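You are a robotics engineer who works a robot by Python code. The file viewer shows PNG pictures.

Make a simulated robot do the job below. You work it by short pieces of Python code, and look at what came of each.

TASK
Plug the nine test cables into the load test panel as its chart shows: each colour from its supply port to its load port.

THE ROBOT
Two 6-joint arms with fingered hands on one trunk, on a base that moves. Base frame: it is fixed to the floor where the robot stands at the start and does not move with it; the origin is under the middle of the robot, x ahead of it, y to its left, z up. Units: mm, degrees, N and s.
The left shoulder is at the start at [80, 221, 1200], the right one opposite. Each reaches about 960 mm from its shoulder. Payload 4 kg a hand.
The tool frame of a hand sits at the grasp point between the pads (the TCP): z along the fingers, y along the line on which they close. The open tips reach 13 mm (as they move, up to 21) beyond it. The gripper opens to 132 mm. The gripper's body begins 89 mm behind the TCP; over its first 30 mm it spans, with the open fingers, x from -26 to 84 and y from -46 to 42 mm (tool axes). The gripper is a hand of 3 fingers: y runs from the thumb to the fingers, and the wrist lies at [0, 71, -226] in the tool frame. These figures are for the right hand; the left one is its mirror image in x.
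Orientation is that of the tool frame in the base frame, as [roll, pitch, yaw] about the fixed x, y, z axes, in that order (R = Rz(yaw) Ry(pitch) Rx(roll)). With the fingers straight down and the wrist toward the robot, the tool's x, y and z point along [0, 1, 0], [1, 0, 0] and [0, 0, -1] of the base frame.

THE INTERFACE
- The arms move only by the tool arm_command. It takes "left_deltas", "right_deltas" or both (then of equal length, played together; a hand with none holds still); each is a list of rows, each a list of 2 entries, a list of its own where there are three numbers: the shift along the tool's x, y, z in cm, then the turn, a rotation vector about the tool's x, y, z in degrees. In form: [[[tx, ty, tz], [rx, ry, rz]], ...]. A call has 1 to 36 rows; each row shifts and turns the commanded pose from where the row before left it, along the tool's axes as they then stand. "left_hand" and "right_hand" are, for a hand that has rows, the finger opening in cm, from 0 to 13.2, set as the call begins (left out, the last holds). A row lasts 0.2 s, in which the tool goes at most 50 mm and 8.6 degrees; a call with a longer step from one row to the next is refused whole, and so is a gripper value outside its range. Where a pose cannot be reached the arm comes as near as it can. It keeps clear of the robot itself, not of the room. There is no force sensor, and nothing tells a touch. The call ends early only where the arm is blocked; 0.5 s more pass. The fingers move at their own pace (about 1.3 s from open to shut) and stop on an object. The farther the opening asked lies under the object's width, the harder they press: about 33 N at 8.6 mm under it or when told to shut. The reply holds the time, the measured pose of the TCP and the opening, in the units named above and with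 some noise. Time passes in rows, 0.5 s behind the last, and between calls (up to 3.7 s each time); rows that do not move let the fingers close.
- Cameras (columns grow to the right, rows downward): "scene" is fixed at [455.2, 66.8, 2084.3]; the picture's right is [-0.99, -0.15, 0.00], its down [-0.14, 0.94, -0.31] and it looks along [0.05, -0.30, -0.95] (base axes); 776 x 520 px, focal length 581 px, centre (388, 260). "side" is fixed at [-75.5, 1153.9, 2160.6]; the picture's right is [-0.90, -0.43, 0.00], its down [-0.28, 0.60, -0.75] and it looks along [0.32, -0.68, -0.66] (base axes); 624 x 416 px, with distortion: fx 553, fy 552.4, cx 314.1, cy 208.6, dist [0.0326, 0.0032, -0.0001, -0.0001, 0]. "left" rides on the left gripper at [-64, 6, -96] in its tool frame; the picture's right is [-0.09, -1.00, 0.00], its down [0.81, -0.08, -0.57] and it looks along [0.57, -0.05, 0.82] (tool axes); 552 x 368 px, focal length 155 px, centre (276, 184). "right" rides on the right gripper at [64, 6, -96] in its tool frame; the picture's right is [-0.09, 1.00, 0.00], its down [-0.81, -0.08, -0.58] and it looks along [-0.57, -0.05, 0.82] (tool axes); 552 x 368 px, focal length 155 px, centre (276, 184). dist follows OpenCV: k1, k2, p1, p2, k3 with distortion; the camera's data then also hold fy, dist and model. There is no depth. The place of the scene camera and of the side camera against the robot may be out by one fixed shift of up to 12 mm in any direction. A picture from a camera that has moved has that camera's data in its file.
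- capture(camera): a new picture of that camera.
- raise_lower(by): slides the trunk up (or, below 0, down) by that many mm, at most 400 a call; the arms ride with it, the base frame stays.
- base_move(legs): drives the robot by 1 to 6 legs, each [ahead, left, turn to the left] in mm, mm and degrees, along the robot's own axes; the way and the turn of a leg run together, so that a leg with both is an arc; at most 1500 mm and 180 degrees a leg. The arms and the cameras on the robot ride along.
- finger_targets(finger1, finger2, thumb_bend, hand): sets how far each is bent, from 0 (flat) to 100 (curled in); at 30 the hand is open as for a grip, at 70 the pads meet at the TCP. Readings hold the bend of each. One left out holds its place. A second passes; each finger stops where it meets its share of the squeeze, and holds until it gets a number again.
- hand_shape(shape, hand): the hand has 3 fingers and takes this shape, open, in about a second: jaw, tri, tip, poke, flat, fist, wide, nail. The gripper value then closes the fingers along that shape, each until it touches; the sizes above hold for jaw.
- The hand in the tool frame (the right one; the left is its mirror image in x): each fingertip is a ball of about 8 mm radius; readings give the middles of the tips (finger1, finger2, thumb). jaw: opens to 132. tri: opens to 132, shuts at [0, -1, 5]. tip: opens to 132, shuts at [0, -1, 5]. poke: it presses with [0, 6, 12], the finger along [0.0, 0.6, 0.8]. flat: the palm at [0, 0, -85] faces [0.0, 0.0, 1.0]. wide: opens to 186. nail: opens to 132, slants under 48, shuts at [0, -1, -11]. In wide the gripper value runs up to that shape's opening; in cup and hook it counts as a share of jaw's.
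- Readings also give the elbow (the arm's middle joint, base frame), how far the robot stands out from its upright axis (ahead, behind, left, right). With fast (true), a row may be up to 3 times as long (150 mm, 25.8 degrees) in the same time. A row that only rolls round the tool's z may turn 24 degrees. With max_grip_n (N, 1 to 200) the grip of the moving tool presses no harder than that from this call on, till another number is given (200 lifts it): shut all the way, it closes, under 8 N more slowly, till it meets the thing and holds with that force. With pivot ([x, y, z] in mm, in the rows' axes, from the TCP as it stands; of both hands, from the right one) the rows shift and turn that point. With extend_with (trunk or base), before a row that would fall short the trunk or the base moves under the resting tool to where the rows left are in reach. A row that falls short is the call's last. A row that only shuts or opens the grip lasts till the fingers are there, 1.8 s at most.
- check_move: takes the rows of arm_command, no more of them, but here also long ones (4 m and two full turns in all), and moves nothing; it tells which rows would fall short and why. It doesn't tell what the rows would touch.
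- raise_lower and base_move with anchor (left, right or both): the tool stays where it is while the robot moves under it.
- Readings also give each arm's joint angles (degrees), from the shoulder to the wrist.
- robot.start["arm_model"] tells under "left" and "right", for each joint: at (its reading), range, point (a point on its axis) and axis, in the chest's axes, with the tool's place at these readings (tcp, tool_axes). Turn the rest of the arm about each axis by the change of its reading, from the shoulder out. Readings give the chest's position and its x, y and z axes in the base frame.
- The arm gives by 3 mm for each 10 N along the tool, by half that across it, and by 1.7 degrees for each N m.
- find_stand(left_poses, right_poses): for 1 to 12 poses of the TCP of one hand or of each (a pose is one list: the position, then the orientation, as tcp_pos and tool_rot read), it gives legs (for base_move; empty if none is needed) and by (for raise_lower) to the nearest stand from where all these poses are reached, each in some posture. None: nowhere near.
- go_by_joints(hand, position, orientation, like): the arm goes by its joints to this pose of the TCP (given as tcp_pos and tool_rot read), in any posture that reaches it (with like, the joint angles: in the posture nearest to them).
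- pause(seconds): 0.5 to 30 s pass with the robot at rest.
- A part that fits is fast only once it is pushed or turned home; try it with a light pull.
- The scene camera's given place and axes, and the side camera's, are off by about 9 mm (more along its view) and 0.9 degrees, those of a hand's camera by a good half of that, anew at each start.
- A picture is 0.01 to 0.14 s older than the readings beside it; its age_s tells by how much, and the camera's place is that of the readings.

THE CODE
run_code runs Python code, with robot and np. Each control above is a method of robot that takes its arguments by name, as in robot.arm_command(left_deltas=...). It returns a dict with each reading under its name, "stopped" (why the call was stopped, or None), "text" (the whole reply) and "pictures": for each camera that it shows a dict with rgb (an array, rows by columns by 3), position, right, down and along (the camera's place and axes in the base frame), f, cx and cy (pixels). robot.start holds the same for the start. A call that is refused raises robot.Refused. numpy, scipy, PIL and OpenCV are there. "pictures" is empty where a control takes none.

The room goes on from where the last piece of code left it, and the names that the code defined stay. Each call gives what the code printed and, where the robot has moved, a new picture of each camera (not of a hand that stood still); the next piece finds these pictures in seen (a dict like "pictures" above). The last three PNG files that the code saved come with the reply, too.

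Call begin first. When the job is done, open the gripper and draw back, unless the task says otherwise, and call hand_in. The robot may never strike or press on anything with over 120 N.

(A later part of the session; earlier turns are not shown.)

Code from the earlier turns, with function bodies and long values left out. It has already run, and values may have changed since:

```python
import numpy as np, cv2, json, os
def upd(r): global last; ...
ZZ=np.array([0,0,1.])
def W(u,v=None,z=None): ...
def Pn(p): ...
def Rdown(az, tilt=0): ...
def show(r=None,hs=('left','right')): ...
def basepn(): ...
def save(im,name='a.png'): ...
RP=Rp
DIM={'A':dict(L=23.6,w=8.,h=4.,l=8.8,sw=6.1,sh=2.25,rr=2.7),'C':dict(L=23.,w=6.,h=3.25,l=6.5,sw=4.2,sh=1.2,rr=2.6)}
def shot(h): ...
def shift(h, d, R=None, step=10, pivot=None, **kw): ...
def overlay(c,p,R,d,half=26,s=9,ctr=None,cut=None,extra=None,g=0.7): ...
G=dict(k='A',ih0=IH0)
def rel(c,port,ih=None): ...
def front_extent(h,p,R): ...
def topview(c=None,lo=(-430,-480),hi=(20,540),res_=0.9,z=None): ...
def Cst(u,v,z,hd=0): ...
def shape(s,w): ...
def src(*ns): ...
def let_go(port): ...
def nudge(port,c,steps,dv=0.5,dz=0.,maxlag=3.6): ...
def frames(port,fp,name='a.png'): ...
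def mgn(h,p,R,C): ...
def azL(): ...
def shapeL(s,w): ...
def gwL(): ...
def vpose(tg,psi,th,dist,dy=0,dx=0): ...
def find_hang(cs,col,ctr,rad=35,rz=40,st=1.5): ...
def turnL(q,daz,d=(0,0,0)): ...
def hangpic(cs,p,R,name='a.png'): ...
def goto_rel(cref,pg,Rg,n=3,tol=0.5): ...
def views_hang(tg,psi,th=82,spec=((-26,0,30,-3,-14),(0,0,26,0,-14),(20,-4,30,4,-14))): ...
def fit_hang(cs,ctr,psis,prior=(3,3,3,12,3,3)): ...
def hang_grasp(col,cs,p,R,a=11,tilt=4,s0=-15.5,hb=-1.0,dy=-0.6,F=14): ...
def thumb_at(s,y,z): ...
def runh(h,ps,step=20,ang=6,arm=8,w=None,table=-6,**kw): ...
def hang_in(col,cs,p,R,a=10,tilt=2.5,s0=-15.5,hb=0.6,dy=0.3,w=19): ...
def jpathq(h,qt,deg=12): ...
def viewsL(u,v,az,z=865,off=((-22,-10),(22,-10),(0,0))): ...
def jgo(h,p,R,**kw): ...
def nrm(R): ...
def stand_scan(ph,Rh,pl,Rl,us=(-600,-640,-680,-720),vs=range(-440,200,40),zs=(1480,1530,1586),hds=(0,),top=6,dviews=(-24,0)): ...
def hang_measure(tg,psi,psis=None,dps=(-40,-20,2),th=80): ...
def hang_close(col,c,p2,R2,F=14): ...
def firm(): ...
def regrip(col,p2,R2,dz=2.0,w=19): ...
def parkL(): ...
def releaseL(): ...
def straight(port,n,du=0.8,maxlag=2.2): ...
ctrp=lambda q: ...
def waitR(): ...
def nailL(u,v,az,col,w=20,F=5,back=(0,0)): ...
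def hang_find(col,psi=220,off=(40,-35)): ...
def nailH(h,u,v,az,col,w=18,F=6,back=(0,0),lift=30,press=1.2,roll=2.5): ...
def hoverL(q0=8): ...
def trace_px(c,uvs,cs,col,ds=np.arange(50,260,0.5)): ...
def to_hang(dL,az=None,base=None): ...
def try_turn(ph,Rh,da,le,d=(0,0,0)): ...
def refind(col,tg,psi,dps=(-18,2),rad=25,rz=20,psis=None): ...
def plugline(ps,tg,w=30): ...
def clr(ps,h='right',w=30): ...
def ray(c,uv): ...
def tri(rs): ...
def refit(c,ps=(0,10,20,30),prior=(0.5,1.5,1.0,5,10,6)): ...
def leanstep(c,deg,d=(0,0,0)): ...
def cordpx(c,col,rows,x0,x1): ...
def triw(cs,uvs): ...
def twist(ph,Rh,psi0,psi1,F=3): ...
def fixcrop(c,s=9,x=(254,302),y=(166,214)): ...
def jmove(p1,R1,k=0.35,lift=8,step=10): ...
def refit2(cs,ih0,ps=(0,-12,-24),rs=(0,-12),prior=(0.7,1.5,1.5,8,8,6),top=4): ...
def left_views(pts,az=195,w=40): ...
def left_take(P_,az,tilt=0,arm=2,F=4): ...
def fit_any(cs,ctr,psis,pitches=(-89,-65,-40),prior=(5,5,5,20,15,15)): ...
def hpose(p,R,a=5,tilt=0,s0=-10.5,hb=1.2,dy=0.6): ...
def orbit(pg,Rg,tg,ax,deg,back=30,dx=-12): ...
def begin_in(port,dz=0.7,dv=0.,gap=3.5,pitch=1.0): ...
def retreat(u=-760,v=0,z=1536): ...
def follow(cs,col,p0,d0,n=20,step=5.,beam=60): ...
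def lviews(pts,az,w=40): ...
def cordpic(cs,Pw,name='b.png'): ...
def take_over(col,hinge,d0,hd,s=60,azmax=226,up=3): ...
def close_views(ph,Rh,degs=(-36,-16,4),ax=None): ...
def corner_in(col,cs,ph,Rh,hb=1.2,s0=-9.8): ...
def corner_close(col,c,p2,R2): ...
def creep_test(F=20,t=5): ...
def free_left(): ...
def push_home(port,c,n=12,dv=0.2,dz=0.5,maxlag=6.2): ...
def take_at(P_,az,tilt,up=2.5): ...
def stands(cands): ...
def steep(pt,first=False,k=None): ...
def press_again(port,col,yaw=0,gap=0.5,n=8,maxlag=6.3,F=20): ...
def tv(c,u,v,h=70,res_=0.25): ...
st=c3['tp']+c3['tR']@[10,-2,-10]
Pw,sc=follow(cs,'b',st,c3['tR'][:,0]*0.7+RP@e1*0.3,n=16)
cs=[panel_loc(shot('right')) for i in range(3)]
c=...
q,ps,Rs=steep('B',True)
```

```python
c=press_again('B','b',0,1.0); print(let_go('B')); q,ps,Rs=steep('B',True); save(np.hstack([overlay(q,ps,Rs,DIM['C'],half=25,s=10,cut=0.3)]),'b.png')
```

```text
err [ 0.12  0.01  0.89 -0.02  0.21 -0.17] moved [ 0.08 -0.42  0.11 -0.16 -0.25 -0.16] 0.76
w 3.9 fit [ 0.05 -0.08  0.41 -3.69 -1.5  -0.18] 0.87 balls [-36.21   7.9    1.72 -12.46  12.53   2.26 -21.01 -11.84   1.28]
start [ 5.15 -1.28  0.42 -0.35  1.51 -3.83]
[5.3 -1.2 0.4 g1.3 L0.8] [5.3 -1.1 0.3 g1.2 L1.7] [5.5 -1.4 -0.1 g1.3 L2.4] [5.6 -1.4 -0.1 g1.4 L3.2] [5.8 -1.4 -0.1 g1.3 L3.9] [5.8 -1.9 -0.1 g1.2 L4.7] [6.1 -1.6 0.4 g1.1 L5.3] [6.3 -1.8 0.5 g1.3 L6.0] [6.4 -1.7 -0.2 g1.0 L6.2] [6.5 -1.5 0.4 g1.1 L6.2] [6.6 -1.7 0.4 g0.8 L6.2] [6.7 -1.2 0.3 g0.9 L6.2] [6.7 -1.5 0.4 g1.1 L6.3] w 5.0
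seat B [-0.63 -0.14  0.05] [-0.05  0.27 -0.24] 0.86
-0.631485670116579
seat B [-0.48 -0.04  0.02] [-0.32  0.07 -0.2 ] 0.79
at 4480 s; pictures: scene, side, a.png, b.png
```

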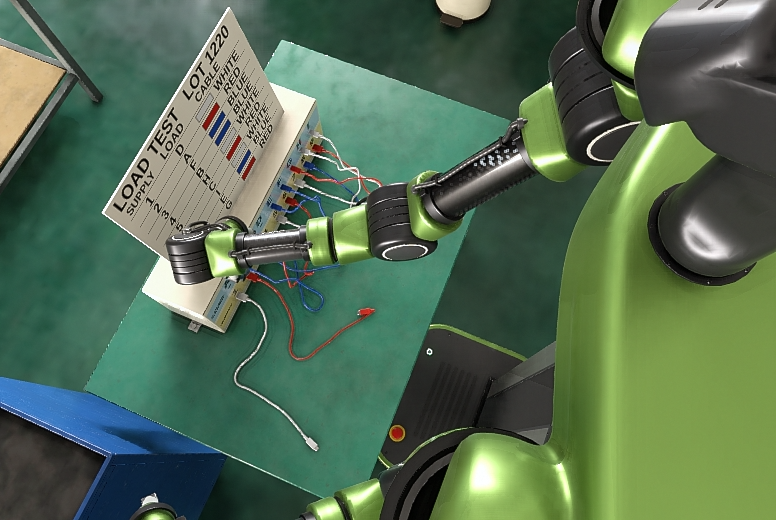

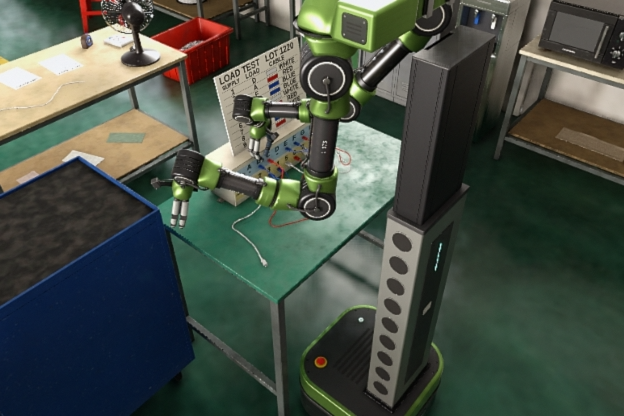

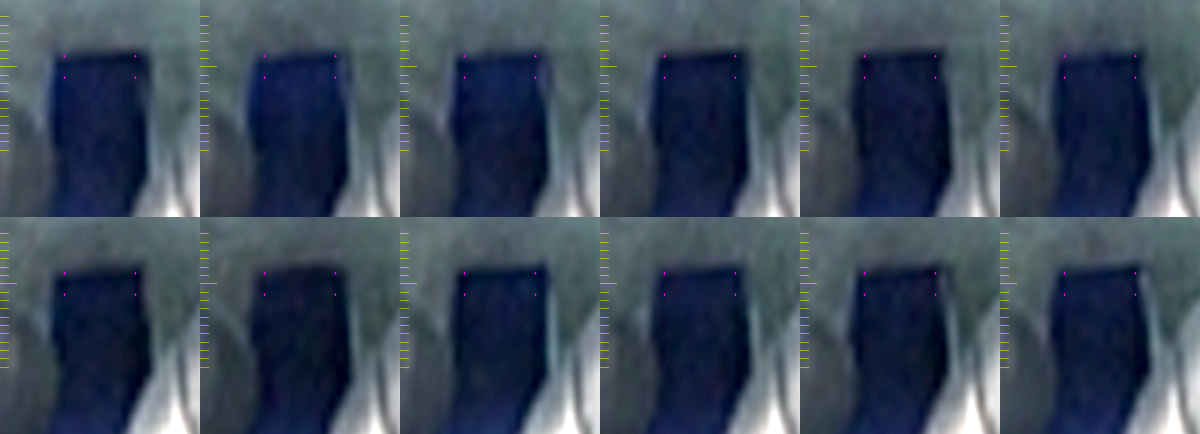

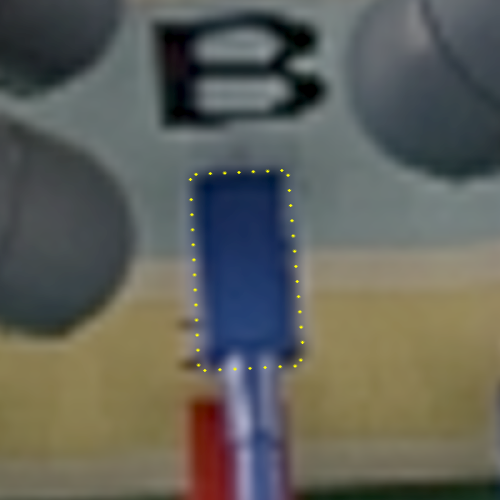

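```python
retreat(-740,60); show()
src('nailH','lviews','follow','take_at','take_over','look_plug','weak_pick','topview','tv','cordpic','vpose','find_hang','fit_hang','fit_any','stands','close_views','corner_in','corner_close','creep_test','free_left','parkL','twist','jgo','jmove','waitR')
```

```text
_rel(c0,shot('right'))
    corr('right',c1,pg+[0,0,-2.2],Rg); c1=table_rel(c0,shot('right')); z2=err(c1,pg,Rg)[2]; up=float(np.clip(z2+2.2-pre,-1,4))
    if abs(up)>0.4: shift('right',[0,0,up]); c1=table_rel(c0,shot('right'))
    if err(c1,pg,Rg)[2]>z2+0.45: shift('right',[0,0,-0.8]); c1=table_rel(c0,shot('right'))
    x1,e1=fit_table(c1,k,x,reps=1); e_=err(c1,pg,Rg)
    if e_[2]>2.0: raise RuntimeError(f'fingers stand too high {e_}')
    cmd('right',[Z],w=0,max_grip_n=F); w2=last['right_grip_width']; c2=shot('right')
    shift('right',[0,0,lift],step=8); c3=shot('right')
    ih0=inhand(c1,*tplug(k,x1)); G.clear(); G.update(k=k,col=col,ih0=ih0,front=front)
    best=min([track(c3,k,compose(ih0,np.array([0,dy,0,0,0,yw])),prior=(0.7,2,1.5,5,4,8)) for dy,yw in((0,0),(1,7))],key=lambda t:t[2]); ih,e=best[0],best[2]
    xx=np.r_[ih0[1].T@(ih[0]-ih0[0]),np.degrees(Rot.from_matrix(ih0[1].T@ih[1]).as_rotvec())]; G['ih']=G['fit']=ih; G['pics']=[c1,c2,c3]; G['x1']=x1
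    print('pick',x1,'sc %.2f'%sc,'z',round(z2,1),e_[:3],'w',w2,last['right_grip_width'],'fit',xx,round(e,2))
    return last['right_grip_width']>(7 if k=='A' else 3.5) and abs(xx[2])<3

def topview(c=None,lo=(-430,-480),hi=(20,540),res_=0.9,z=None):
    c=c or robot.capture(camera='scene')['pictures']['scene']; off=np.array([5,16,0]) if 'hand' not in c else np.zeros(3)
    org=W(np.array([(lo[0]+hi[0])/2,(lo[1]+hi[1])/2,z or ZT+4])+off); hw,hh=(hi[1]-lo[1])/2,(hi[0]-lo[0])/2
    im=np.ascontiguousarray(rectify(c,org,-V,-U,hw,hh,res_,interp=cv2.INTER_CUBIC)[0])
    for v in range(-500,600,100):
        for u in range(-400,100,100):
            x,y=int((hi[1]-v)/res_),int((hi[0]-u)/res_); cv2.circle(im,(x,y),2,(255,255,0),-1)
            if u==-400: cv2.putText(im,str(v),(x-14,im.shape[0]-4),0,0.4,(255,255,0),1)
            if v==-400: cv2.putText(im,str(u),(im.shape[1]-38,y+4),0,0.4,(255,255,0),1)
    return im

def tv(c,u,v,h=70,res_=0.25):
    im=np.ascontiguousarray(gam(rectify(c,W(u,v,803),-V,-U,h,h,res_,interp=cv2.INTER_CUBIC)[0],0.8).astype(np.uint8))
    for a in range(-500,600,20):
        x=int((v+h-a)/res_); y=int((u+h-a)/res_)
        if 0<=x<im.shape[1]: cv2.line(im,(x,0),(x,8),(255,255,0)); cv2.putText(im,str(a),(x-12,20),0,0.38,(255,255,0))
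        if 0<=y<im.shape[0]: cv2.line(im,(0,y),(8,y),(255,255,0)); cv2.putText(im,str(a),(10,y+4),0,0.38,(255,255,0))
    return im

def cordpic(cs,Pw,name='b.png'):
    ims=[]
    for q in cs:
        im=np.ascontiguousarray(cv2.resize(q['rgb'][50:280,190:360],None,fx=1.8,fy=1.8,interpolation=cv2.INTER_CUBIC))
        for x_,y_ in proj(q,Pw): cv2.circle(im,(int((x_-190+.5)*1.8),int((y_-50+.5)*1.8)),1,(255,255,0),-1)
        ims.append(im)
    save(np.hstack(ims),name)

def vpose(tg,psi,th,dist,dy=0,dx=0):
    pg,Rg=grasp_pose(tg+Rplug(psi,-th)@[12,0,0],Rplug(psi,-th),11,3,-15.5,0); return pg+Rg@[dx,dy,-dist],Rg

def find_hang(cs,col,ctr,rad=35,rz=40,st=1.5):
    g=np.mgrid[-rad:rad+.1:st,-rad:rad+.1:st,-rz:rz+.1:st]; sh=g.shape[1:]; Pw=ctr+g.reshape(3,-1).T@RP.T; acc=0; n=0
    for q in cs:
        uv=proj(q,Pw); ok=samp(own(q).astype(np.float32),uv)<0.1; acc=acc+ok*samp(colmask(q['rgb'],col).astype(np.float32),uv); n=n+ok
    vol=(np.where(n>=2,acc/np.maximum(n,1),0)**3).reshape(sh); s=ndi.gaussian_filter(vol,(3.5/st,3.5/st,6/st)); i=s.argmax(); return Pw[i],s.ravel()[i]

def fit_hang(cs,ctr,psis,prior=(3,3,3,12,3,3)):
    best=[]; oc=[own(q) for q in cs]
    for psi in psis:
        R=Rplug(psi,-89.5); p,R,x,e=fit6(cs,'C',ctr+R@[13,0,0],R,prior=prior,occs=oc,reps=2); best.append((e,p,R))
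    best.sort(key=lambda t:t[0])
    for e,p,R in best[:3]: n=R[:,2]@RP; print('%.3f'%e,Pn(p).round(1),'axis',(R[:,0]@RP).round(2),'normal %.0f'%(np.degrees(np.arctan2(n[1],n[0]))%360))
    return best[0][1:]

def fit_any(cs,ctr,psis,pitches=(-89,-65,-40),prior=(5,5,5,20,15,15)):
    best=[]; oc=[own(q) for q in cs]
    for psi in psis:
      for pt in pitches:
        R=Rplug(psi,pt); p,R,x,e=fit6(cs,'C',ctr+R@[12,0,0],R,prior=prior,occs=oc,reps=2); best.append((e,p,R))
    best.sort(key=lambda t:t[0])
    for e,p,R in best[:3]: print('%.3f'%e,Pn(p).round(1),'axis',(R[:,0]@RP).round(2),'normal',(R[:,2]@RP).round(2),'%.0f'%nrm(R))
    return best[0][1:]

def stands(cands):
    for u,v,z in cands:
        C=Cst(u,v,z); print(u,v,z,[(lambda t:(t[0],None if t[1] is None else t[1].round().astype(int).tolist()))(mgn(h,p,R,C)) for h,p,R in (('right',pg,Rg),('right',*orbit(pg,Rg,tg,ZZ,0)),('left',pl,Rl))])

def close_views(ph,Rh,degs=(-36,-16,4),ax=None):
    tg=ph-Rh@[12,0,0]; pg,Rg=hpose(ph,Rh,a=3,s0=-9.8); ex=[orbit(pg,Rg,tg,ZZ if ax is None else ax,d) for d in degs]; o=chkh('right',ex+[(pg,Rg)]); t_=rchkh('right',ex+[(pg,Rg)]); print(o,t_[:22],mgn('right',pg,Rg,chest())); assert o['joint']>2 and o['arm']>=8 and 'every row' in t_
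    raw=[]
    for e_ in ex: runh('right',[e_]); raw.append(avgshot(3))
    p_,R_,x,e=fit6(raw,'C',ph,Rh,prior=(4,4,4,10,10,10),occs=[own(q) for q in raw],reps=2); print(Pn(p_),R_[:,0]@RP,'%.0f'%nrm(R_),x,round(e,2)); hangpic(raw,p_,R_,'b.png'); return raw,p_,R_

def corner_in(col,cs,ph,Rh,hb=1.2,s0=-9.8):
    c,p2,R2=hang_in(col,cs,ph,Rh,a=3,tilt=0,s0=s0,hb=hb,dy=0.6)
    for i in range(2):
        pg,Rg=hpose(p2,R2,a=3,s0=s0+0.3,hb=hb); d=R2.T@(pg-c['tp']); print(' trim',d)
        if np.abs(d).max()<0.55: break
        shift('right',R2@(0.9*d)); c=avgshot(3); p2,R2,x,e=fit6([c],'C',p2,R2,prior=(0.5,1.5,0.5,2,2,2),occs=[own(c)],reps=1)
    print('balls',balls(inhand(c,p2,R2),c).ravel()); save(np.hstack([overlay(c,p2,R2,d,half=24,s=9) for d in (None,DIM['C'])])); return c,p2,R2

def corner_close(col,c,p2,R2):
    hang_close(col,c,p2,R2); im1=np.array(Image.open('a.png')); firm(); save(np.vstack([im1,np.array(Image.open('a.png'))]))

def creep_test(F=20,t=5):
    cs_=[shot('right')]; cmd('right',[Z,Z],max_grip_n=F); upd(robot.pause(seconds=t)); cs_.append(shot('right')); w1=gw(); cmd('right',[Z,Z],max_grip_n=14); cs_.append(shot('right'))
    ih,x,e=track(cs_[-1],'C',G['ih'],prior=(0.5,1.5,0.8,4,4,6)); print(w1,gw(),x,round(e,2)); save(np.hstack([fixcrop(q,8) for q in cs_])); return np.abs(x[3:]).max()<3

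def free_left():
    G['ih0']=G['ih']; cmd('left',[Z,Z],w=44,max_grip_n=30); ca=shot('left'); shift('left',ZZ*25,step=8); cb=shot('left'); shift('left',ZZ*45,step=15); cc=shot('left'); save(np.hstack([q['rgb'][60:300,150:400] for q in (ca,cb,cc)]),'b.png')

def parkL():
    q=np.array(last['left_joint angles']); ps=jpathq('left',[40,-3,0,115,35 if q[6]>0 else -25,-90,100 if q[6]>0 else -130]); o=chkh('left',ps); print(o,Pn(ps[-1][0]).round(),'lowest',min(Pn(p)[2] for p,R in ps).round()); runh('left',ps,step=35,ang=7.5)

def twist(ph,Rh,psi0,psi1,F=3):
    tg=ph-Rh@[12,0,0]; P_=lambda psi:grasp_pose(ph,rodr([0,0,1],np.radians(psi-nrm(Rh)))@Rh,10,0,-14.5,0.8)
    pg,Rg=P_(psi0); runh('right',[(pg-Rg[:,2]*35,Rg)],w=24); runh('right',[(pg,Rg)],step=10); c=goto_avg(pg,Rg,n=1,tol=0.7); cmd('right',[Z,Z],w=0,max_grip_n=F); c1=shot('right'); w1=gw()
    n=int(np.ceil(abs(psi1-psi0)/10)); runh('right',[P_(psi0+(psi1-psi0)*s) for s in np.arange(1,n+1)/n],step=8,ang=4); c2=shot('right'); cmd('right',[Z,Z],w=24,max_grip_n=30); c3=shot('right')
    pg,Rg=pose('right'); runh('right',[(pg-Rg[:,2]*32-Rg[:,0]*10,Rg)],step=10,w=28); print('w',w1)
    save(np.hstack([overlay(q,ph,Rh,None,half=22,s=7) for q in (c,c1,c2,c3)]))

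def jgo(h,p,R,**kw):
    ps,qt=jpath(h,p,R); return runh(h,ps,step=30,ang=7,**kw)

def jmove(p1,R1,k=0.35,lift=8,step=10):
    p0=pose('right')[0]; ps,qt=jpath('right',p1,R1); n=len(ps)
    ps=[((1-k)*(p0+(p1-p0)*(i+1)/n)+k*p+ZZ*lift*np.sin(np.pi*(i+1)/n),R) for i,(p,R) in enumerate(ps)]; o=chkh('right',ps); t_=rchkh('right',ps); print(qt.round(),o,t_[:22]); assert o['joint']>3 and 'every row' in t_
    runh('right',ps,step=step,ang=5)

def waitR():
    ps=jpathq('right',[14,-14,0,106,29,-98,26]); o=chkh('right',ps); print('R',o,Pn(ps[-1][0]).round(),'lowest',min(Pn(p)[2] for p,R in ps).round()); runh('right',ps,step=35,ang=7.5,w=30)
at 4492 s; pictures: scene, right, left, side
```

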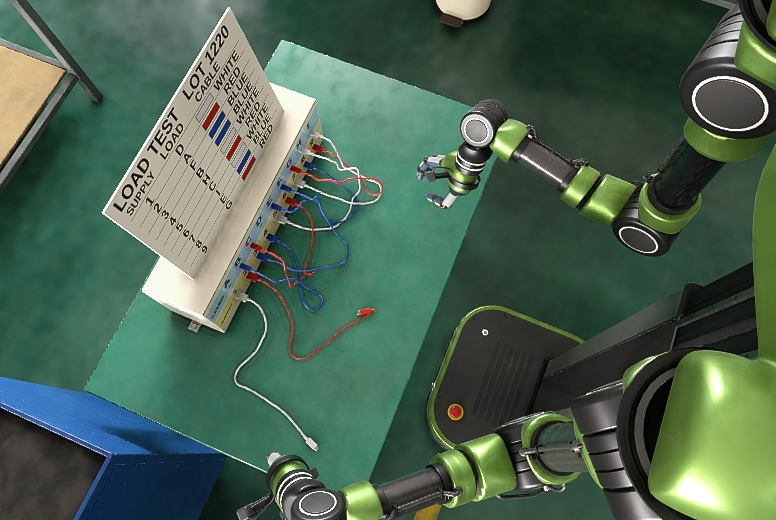

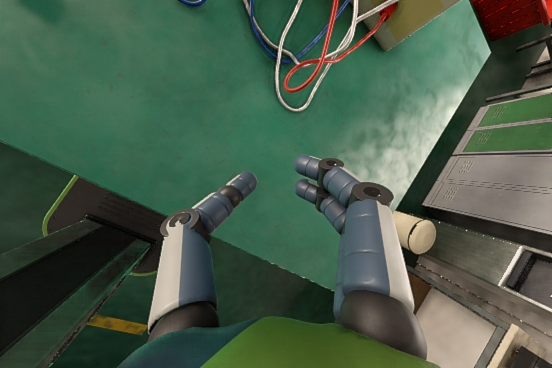

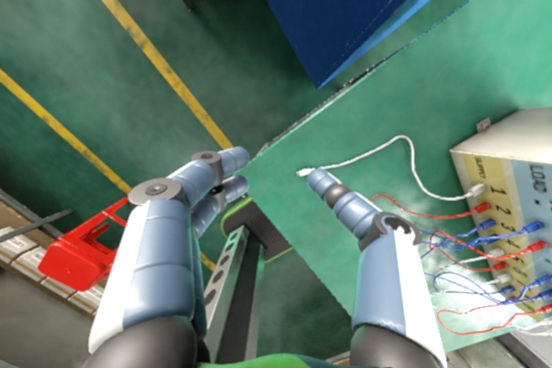

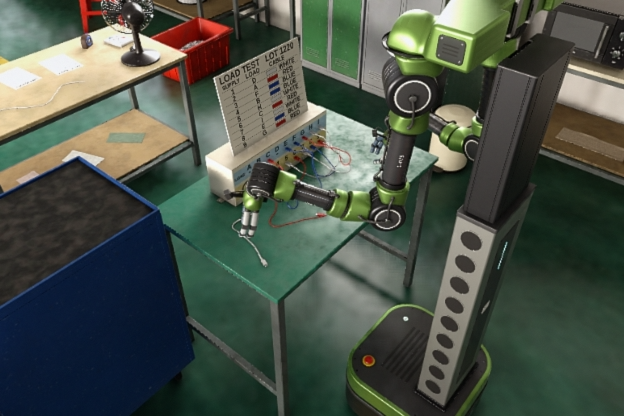

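```python
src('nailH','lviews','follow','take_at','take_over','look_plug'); show(); print(basepn())
save(topview(),'a.png')
```

```text
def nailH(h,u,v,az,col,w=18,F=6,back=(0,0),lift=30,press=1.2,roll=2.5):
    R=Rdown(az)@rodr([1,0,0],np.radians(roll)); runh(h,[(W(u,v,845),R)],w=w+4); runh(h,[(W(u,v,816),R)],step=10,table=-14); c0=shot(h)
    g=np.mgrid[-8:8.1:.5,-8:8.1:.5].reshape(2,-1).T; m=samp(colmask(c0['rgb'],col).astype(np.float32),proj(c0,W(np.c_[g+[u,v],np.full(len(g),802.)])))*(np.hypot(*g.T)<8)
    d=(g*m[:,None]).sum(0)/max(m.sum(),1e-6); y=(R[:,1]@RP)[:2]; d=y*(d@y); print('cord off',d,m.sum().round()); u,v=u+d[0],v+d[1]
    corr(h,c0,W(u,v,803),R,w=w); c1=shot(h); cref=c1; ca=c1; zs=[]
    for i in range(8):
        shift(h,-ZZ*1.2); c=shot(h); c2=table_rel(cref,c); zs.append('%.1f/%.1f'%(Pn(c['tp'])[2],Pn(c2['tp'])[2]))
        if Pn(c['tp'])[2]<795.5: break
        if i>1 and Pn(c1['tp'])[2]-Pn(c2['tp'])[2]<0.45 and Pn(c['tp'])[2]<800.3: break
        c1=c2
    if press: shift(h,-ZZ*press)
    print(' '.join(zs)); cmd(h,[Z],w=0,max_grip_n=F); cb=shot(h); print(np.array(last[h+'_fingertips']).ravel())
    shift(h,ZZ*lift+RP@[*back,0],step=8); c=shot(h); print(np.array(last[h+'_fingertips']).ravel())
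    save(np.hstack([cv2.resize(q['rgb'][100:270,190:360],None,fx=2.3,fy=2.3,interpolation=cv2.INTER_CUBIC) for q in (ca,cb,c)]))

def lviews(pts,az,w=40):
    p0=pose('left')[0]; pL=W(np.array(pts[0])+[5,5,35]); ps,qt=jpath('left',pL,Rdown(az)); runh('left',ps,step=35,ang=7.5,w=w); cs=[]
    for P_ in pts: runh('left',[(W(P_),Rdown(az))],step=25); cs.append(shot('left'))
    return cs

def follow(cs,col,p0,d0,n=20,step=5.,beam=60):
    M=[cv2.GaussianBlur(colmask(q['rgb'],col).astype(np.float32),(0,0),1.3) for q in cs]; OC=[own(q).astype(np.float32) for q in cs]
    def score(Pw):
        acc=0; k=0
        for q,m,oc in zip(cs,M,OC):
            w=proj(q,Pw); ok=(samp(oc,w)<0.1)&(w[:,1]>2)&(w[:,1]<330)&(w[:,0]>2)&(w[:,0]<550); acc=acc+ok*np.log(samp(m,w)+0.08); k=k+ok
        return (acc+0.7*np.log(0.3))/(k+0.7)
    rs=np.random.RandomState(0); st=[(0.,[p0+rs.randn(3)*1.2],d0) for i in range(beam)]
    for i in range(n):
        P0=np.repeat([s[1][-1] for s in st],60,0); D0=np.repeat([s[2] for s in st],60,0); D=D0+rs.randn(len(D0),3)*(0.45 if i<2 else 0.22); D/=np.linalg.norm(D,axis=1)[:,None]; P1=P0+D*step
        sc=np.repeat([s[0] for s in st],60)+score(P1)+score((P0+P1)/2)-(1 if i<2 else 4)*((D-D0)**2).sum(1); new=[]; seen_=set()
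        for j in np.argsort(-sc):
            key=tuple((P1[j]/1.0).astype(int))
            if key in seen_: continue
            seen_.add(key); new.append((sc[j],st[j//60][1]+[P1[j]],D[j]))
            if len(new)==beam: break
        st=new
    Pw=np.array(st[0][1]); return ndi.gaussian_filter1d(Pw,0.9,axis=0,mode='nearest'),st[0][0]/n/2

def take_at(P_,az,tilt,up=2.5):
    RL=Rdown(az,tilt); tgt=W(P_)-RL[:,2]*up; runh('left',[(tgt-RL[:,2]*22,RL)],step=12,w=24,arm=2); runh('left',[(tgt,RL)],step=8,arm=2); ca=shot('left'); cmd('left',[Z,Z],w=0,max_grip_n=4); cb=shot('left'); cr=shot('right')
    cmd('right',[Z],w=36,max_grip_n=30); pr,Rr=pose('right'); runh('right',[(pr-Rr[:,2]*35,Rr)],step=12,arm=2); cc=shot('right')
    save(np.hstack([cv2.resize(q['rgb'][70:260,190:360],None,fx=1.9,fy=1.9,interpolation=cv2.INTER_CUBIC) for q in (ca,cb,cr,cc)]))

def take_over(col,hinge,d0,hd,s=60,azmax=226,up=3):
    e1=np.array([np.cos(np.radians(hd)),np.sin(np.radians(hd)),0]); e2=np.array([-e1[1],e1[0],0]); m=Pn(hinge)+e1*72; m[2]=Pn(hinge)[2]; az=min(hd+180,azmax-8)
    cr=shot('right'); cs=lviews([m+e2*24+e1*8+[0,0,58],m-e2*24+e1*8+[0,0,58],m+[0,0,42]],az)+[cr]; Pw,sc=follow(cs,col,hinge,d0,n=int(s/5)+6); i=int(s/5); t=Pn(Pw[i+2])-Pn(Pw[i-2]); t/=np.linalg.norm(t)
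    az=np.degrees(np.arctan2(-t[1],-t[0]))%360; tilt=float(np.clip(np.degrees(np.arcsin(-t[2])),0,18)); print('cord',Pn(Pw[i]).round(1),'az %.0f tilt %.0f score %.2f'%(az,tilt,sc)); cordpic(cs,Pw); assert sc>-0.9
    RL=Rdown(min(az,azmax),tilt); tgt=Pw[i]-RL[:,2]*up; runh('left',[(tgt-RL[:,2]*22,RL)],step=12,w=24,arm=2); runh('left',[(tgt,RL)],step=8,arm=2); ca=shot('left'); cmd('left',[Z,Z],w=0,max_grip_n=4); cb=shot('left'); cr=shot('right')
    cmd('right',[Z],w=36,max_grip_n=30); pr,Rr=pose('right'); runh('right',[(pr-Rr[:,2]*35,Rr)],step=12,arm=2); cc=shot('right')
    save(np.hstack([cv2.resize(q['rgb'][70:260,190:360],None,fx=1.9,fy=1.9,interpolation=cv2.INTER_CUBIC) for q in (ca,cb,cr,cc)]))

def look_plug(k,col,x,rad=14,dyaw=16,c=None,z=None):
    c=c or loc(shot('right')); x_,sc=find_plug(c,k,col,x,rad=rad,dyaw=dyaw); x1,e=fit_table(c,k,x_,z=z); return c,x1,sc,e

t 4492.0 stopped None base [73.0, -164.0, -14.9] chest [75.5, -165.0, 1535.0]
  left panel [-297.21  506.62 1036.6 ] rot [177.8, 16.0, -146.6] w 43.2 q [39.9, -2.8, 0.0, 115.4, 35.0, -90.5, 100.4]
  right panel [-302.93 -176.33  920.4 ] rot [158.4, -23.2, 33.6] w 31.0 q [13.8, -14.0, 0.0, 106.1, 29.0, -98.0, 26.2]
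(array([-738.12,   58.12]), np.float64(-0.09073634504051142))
at 4492 s; pictures: a.png
```

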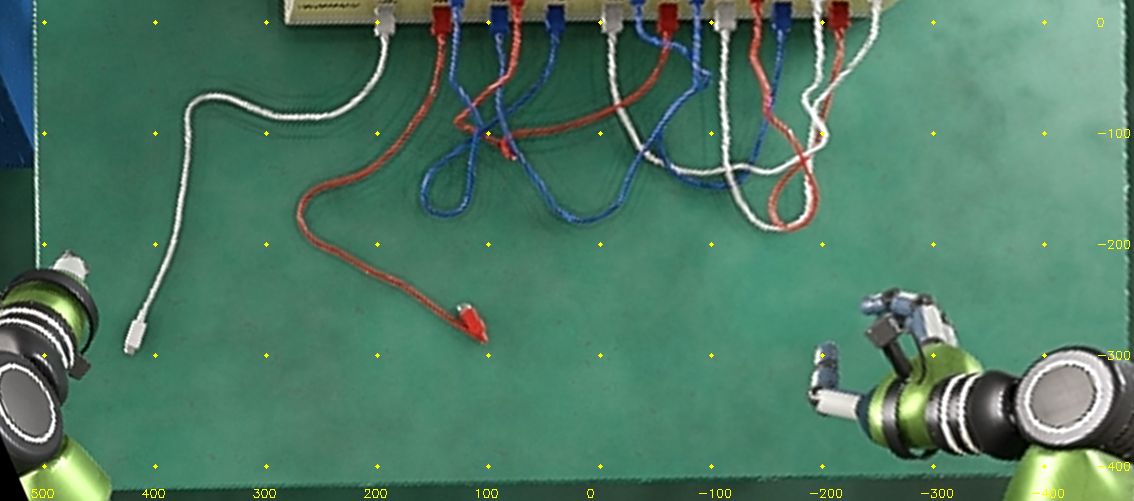

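```python
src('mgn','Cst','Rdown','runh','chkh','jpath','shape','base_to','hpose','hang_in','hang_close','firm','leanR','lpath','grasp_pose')
for (u,v,z) in [(-738,58,1535),(-738,0,1535),(-700,0,1535),(-738,110,1535),(-738,58,1490)]:
    C=Cst(u,v,z); print(u,v,z,[(lambda t:(t[0],None if t[1] is None else t[1].round().astype(int).tolist()))(mgn(h,p,R,C)) for h,p,R in (('right',W(-258,150,800),Rdown(55)),('right',W(-258,150,865),Rdown(55,32)),('left',W(-232,187,865),Rdown(222,8)),('left',W(-232,187,930),Rdown(218)))])
```

```text
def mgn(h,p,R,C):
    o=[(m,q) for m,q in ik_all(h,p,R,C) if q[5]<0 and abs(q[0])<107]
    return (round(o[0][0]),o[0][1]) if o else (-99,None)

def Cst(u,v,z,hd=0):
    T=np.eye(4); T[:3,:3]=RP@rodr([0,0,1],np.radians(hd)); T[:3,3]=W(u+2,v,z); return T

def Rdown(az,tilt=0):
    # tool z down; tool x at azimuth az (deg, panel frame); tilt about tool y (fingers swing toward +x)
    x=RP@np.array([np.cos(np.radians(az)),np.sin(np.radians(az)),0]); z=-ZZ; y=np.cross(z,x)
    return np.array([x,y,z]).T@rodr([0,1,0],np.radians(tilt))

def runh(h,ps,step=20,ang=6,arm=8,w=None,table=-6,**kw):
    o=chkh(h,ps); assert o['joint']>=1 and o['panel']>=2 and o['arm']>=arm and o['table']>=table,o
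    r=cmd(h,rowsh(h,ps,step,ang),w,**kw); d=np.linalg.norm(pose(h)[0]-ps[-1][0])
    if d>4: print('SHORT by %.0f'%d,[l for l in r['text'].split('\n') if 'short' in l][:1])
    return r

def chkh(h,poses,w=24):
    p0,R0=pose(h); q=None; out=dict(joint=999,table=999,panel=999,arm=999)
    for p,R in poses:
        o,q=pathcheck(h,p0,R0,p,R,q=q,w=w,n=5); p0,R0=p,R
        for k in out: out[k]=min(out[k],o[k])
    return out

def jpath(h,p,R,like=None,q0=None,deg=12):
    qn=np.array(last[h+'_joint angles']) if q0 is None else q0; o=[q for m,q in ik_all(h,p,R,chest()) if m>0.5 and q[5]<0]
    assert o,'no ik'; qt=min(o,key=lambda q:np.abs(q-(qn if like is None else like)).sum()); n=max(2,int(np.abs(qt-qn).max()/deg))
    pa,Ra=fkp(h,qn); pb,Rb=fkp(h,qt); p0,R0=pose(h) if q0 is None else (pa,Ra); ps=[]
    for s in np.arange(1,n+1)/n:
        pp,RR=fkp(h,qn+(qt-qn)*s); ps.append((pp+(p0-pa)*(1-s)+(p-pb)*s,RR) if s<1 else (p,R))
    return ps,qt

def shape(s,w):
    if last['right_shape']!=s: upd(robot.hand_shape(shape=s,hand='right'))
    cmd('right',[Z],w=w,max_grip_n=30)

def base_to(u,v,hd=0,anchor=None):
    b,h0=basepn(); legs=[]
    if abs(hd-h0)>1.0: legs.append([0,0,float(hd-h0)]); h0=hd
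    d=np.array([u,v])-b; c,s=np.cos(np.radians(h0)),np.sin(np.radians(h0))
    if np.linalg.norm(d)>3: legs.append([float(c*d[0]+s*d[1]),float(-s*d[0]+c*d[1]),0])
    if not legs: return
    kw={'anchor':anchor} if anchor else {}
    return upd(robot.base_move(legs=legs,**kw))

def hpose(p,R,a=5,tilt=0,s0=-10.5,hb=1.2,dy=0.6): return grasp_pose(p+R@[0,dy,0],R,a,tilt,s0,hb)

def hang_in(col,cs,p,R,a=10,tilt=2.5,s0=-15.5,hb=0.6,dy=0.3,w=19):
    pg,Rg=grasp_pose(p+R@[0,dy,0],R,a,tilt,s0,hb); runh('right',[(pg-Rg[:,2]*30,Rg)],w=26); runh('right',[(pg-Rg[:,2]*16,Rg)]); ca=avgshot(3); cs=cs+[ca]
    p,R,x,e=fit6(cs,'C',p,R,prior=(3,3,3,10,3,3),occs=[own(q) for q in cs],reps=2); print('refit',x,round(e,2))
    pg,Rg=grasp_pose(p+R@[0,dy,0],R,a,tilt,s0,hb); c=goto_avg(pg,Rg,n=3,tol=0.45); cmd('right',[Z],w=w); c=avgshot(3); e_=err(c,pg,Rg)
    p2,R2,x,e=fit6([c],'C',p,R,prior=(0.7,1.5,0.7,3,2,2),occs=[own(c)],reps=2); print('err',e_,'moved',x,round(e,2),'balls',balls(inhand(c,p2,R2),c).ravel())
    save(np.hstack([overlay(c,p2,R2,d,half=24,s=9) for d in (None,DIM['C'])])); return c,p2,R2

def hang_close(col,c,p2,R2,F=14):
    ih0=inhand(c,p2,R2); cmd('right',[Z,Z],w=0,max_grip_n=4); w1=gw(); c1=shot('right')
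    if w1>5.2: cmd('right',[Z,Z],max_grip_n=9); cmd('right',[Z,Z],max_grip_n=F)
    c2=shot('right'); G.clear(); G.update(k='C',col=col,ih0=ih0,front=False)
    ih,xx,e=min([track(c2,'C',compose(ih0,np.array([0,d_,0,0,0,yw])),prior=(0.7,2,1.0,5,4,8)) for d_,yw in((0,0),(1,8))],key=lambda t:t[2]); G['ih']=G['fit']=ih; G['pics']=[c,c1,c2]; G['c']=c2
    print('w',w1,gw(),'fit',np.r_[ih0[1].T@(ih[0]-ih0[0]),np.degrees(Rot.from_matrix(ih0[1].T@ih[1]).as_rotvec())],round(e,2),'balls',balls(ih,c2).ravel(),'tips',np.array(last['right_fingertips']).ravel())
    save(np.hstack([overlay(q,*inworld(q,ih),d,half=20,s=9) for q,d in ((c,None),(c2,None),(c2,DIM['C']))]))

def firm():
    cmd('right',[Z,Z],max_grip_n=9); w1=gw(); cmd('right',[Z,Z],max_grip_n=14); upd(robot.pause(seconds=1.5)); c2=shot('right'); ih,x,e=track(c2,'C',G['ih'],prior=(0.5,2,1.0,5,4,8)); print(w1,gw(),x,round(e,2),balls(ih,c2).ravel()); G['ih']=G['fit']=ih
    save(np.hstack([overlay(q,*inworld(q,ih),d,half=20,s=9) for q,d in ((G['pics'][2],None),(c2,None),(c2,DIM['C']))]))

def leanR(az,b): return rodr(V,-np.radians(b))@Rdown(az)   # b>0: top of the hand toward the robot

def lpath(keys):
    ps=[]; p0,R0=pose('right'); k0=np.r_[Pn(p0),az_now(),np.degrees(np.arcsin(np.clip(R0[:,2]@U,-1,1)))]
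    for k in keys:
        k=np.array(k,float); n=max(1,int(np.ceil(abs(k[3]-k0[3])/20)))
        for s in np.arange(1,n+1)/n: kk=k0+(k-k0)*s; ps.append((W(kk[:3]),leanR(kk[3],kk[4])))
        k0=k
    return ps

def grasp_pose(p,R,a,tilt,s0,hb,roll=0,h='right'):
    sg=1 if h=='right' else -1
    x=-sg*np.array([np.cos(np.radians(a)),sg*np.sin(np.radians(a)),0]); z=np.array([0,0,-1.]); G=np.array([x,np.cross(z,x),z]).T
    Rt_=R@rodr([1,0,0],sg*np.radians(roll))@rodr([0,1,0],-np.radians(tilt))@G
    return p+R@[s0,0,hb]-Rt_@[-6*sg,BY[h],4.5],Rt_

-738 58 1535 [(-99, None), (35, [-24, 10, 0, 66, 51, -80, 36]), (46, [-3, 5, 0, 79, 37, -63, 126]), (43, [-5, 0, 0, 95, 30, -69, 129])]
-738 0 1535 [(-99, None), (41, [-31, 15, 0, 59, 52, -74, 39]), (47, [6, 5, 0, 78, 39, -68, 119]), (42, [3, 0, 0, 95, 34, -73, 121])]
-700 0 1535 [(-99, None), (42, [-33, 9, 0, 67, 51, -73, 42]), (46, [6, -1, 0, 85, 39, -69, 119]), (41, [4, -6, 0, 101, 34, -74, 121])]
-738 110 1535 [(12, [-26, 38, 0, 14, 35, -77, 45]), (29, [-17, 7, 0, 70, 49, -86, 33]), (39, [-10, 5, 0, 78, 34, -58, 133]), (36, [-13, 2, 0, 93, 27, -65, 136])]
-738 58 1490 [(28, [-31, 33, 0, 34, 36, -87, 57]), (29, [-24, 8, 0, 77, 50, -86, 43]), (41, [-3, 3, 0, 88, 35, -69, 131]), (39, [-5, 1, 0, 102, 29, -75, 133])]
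at 4492 s; pictures: none, as the robot has not moved
```

```python
upd(robot.raise_lower(by=-45.)); shift('right',ZZ*40); shape('nail',26)
jgo('right',W(-262,140,890),Rdown(55)); c=shot('right'); save(tv(c,-265,135,70),'a.png'); show()
```

```text
t 4502.1 stopped None base [73.0, -164.0, -14.9] chest [76.0, -165.3, 1492.3]
  left panel [-297.39  507.71  990.4 ] rot [177.8, 16.0, -146.6] w 43.2 q [40.0, -2.9, 0.0, 115.3, 35.1, -90.3, 100.2]
  right panel [-261.74  139.28  892.7 ] rot [-179.9, 0.0, 40.4] w 26.3 q [-30.4, 23.2, 0.0, 65.7, 37.2, -104.9, 69.5]
at 4502 s; pictures: scene, right, left, side, a.png
```

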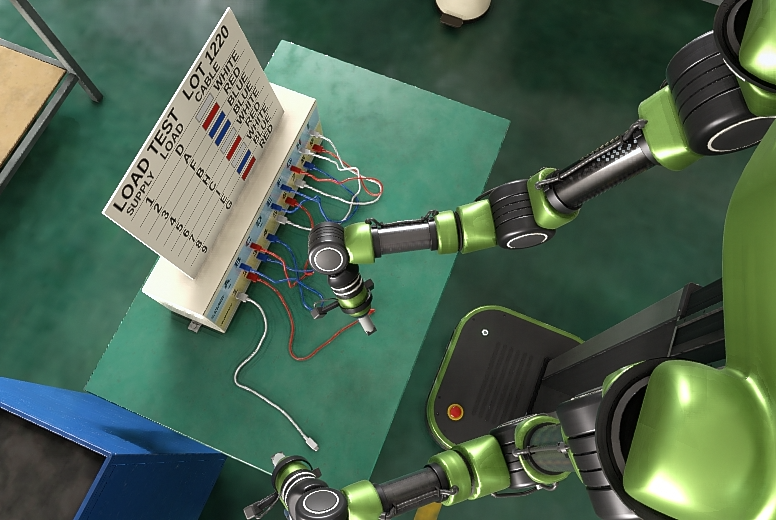

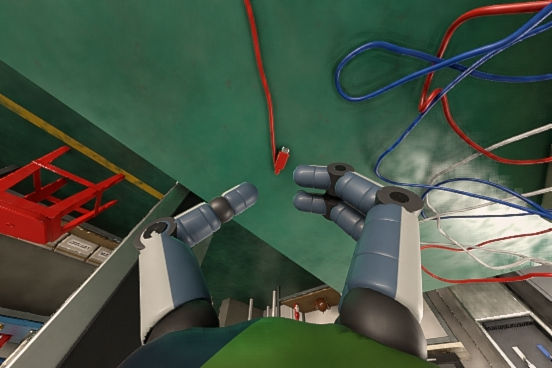

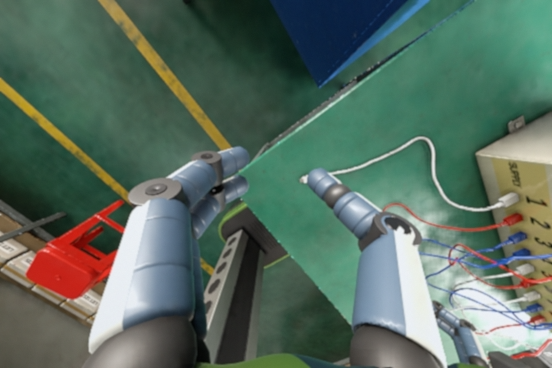

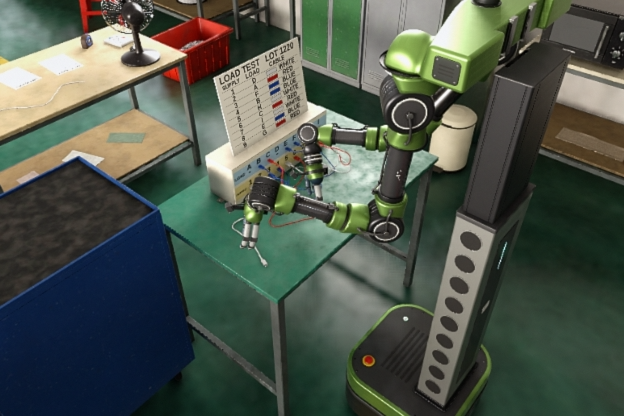

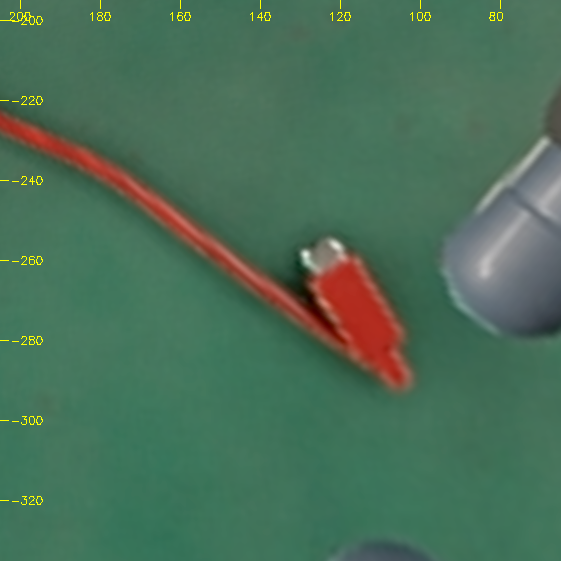

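```python
nailH('right',-252.5,158,54,'r',lift=25); show()
```

```text
cord off [-0.29  0.21] 291.0
802.4/802.2 802.1/801.0 799.7/799.2 798.3/797.8 798.4/797.8
[ 12.4   6.3 -11.5 -11.8   6.5 -11.3   0.7  -7.8 -12.7]
[ 12.    4.4  -9.4 -12.5   2.4 -10.2  -0.1  -5.2 -11.4]
t 4511.6 stopped None base [73.0, -164.1, -14.9] chest [76.9, -164.7, 1490.1]
  left panel [-297.5   506.54  990.  ] rot [177.8, 16.0, -146.6] w 43.2 q [40.0, -2.9, 0.0, 115.6, 35.1, -90.6, 100.4]
  right panel [-253.77  156.9   821.2 ] rot [-177.2, 0.3, 39.1] w 0.2 q [-30.5, 32.7, 0.0, 37.6, 38.3, -90.7, 59.7]
at 4512 s; pictures: scene, right, side, a.png
```

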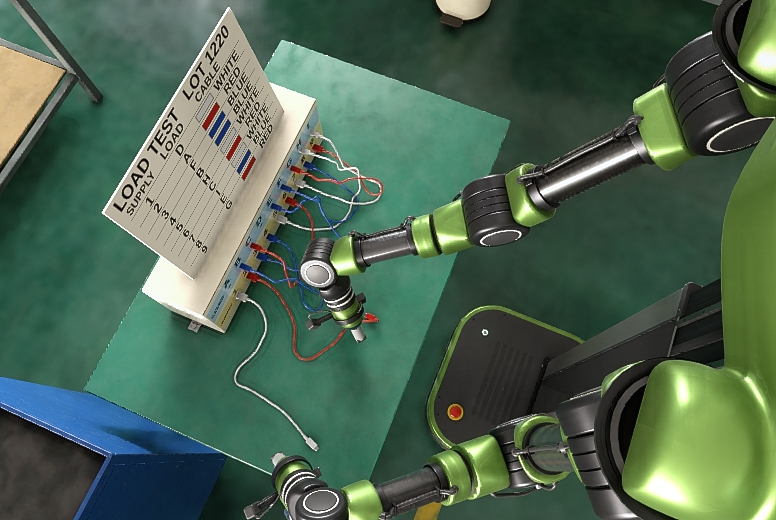

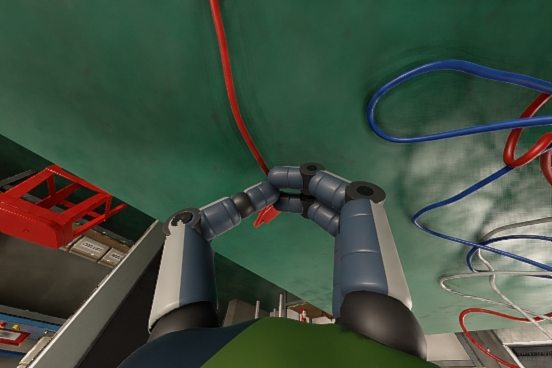

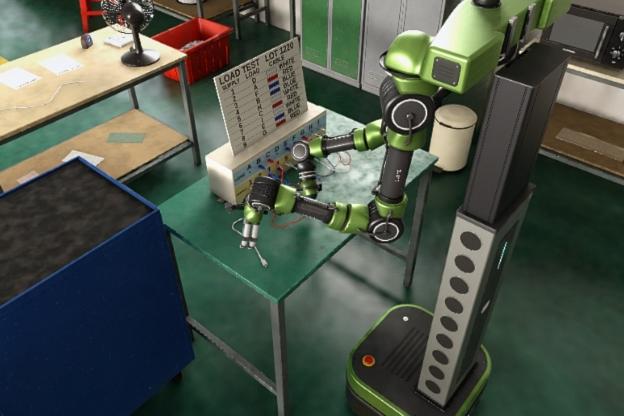

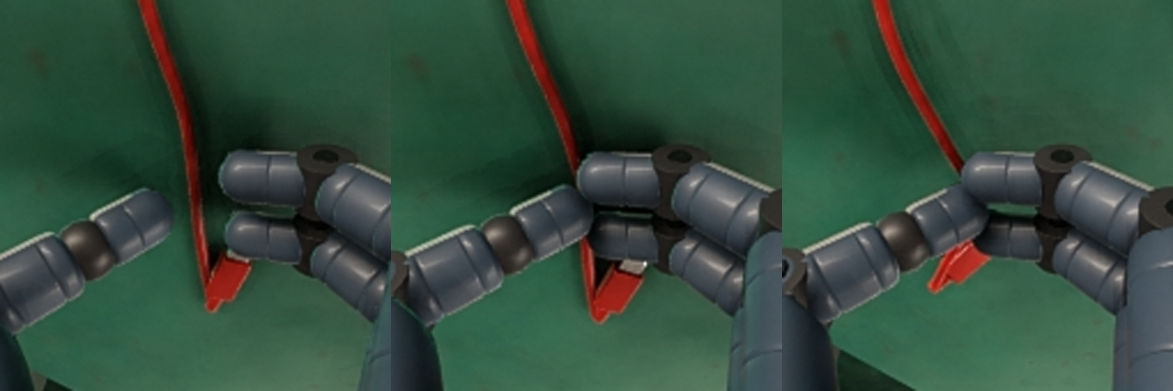

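```python
shift('right',ZZ*22,step=8); c1=shot('right'); shift('right',ZZ*20,step=8); c2=shot('right')
jmove(W(-258,157,866),Rdown(54,32),k=0.2,lift=2,step=6); c3=shot('right')
save(np.hstack([cv2.resize(q['rgb'][80:290,190:360],None,fx=2.2,fy=2.2,interpolation=cv2.INTER_CUBIC) for q in (c1,c2,c3)])); show()
```

```text
[-25.   8.   0.  77.  50. -84.  44.] {'joint': 17, 'table': 46, 'panel': 167, 'arm': 244} every row is in reach

t 4516.4 stopped None base [73.0, -164.0, -14.9] chest [76.0, -164.9, 1490.2]
  left panel [-297.54  506.32  989.9 ] rot [177.8, 16.0, -146.6] w 43.2 q [40.0, -2.8, 0.0, 115.4, 35.1, -90.5, 100.4]
  right panel [-256.85  154.85  866.1 ] rot [179.5, -32.0, 39.4] w 0.2 q [-25.6, 7.7, 0.0, 77.8, 49.3, -84.2, 44.6]
at 4516 s; pictures: scene, right, side, a.png
```

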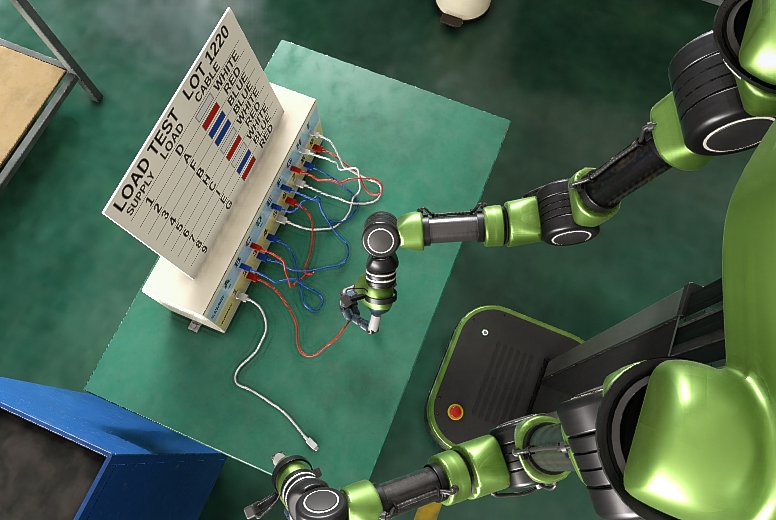

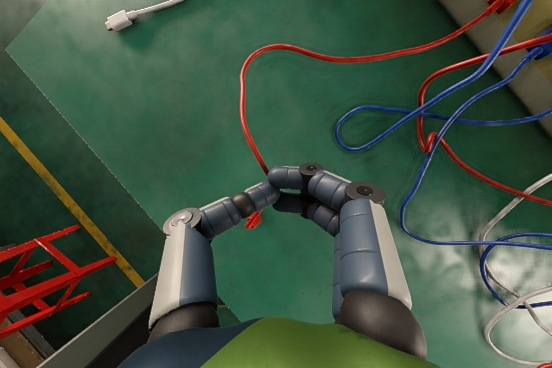

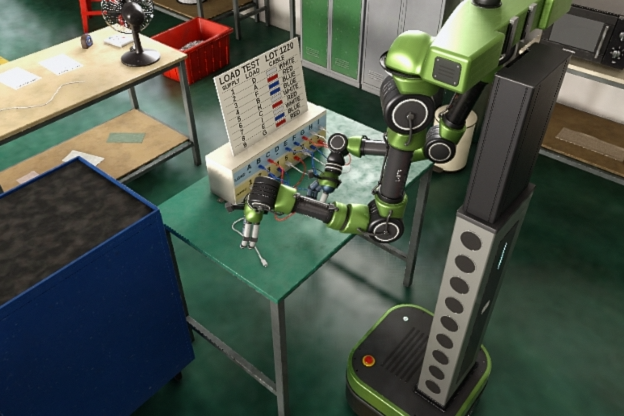

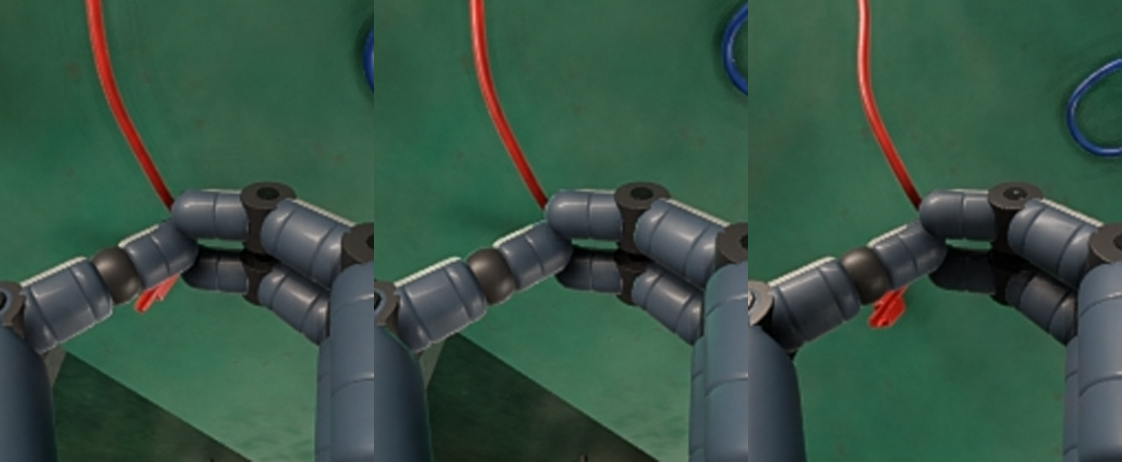

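```python
hd=70; e1=np.array([np.cos(np.radians(hd)),np.sin(np.radians(hd)),0]); e2=np.array([-e1[1],e1[0],0]); m=np.array([-238,215,862.])
cs=lviews([m+e2*24+e1*8+[0,0,58],m-e2*24+e1*8+[0,0,58],m+[0,0,42]],222)+[c3]
st=c3['tp']+c3['tR']@[10,-2,-10]; Pw,sc=follow(cs,'r',st,RP@e1,n=14); print(sc); print(Pn(Pw).round(1)); cordpic(cs,Pw)
```

```text
Traceback (most recent call last):
  File "code579", line 2, in <module>
    cs=lviews([m+e2*24+e1*8+[0,0,58],m-e2*24+e1*8+[0,0,58],m+[0,0,42]],222)+[c3]
       ~~~~~~^^^^^^^^^^^^^^^^^^^^^^^^^^^^^^^^^^^^^^^^^^^^^^^^^^^^^^^^^^^^^^
  File "code522", line 3, in lviews
    for P_ in pts: runh('left',[(W(P_),Rdown(az))],step=25); cs.append(shot('left'))
                   ~~~~^^^^^^^^^^^^^^^^^^^^^^^^^^^^^^^^^^^^
  File "code372", line 2, in runh
    o=chkh(h,ps); assert o['joint']>=1 and o['panel']>=2 and o['arm']>=arm and o['table']>=table,o
                         ^^^^^^^^^^^^^^^^^^^^^^^^^^^^^^^^^^^^^^^^^^^^^^^^^^^^^^^^^^^^^^^^^^^^^^^
AssertionError: {'joint': 40, 'table': 90, 'panel': 157, 'arm': 5}
at 4521 s; pictures: scene, left, side
```

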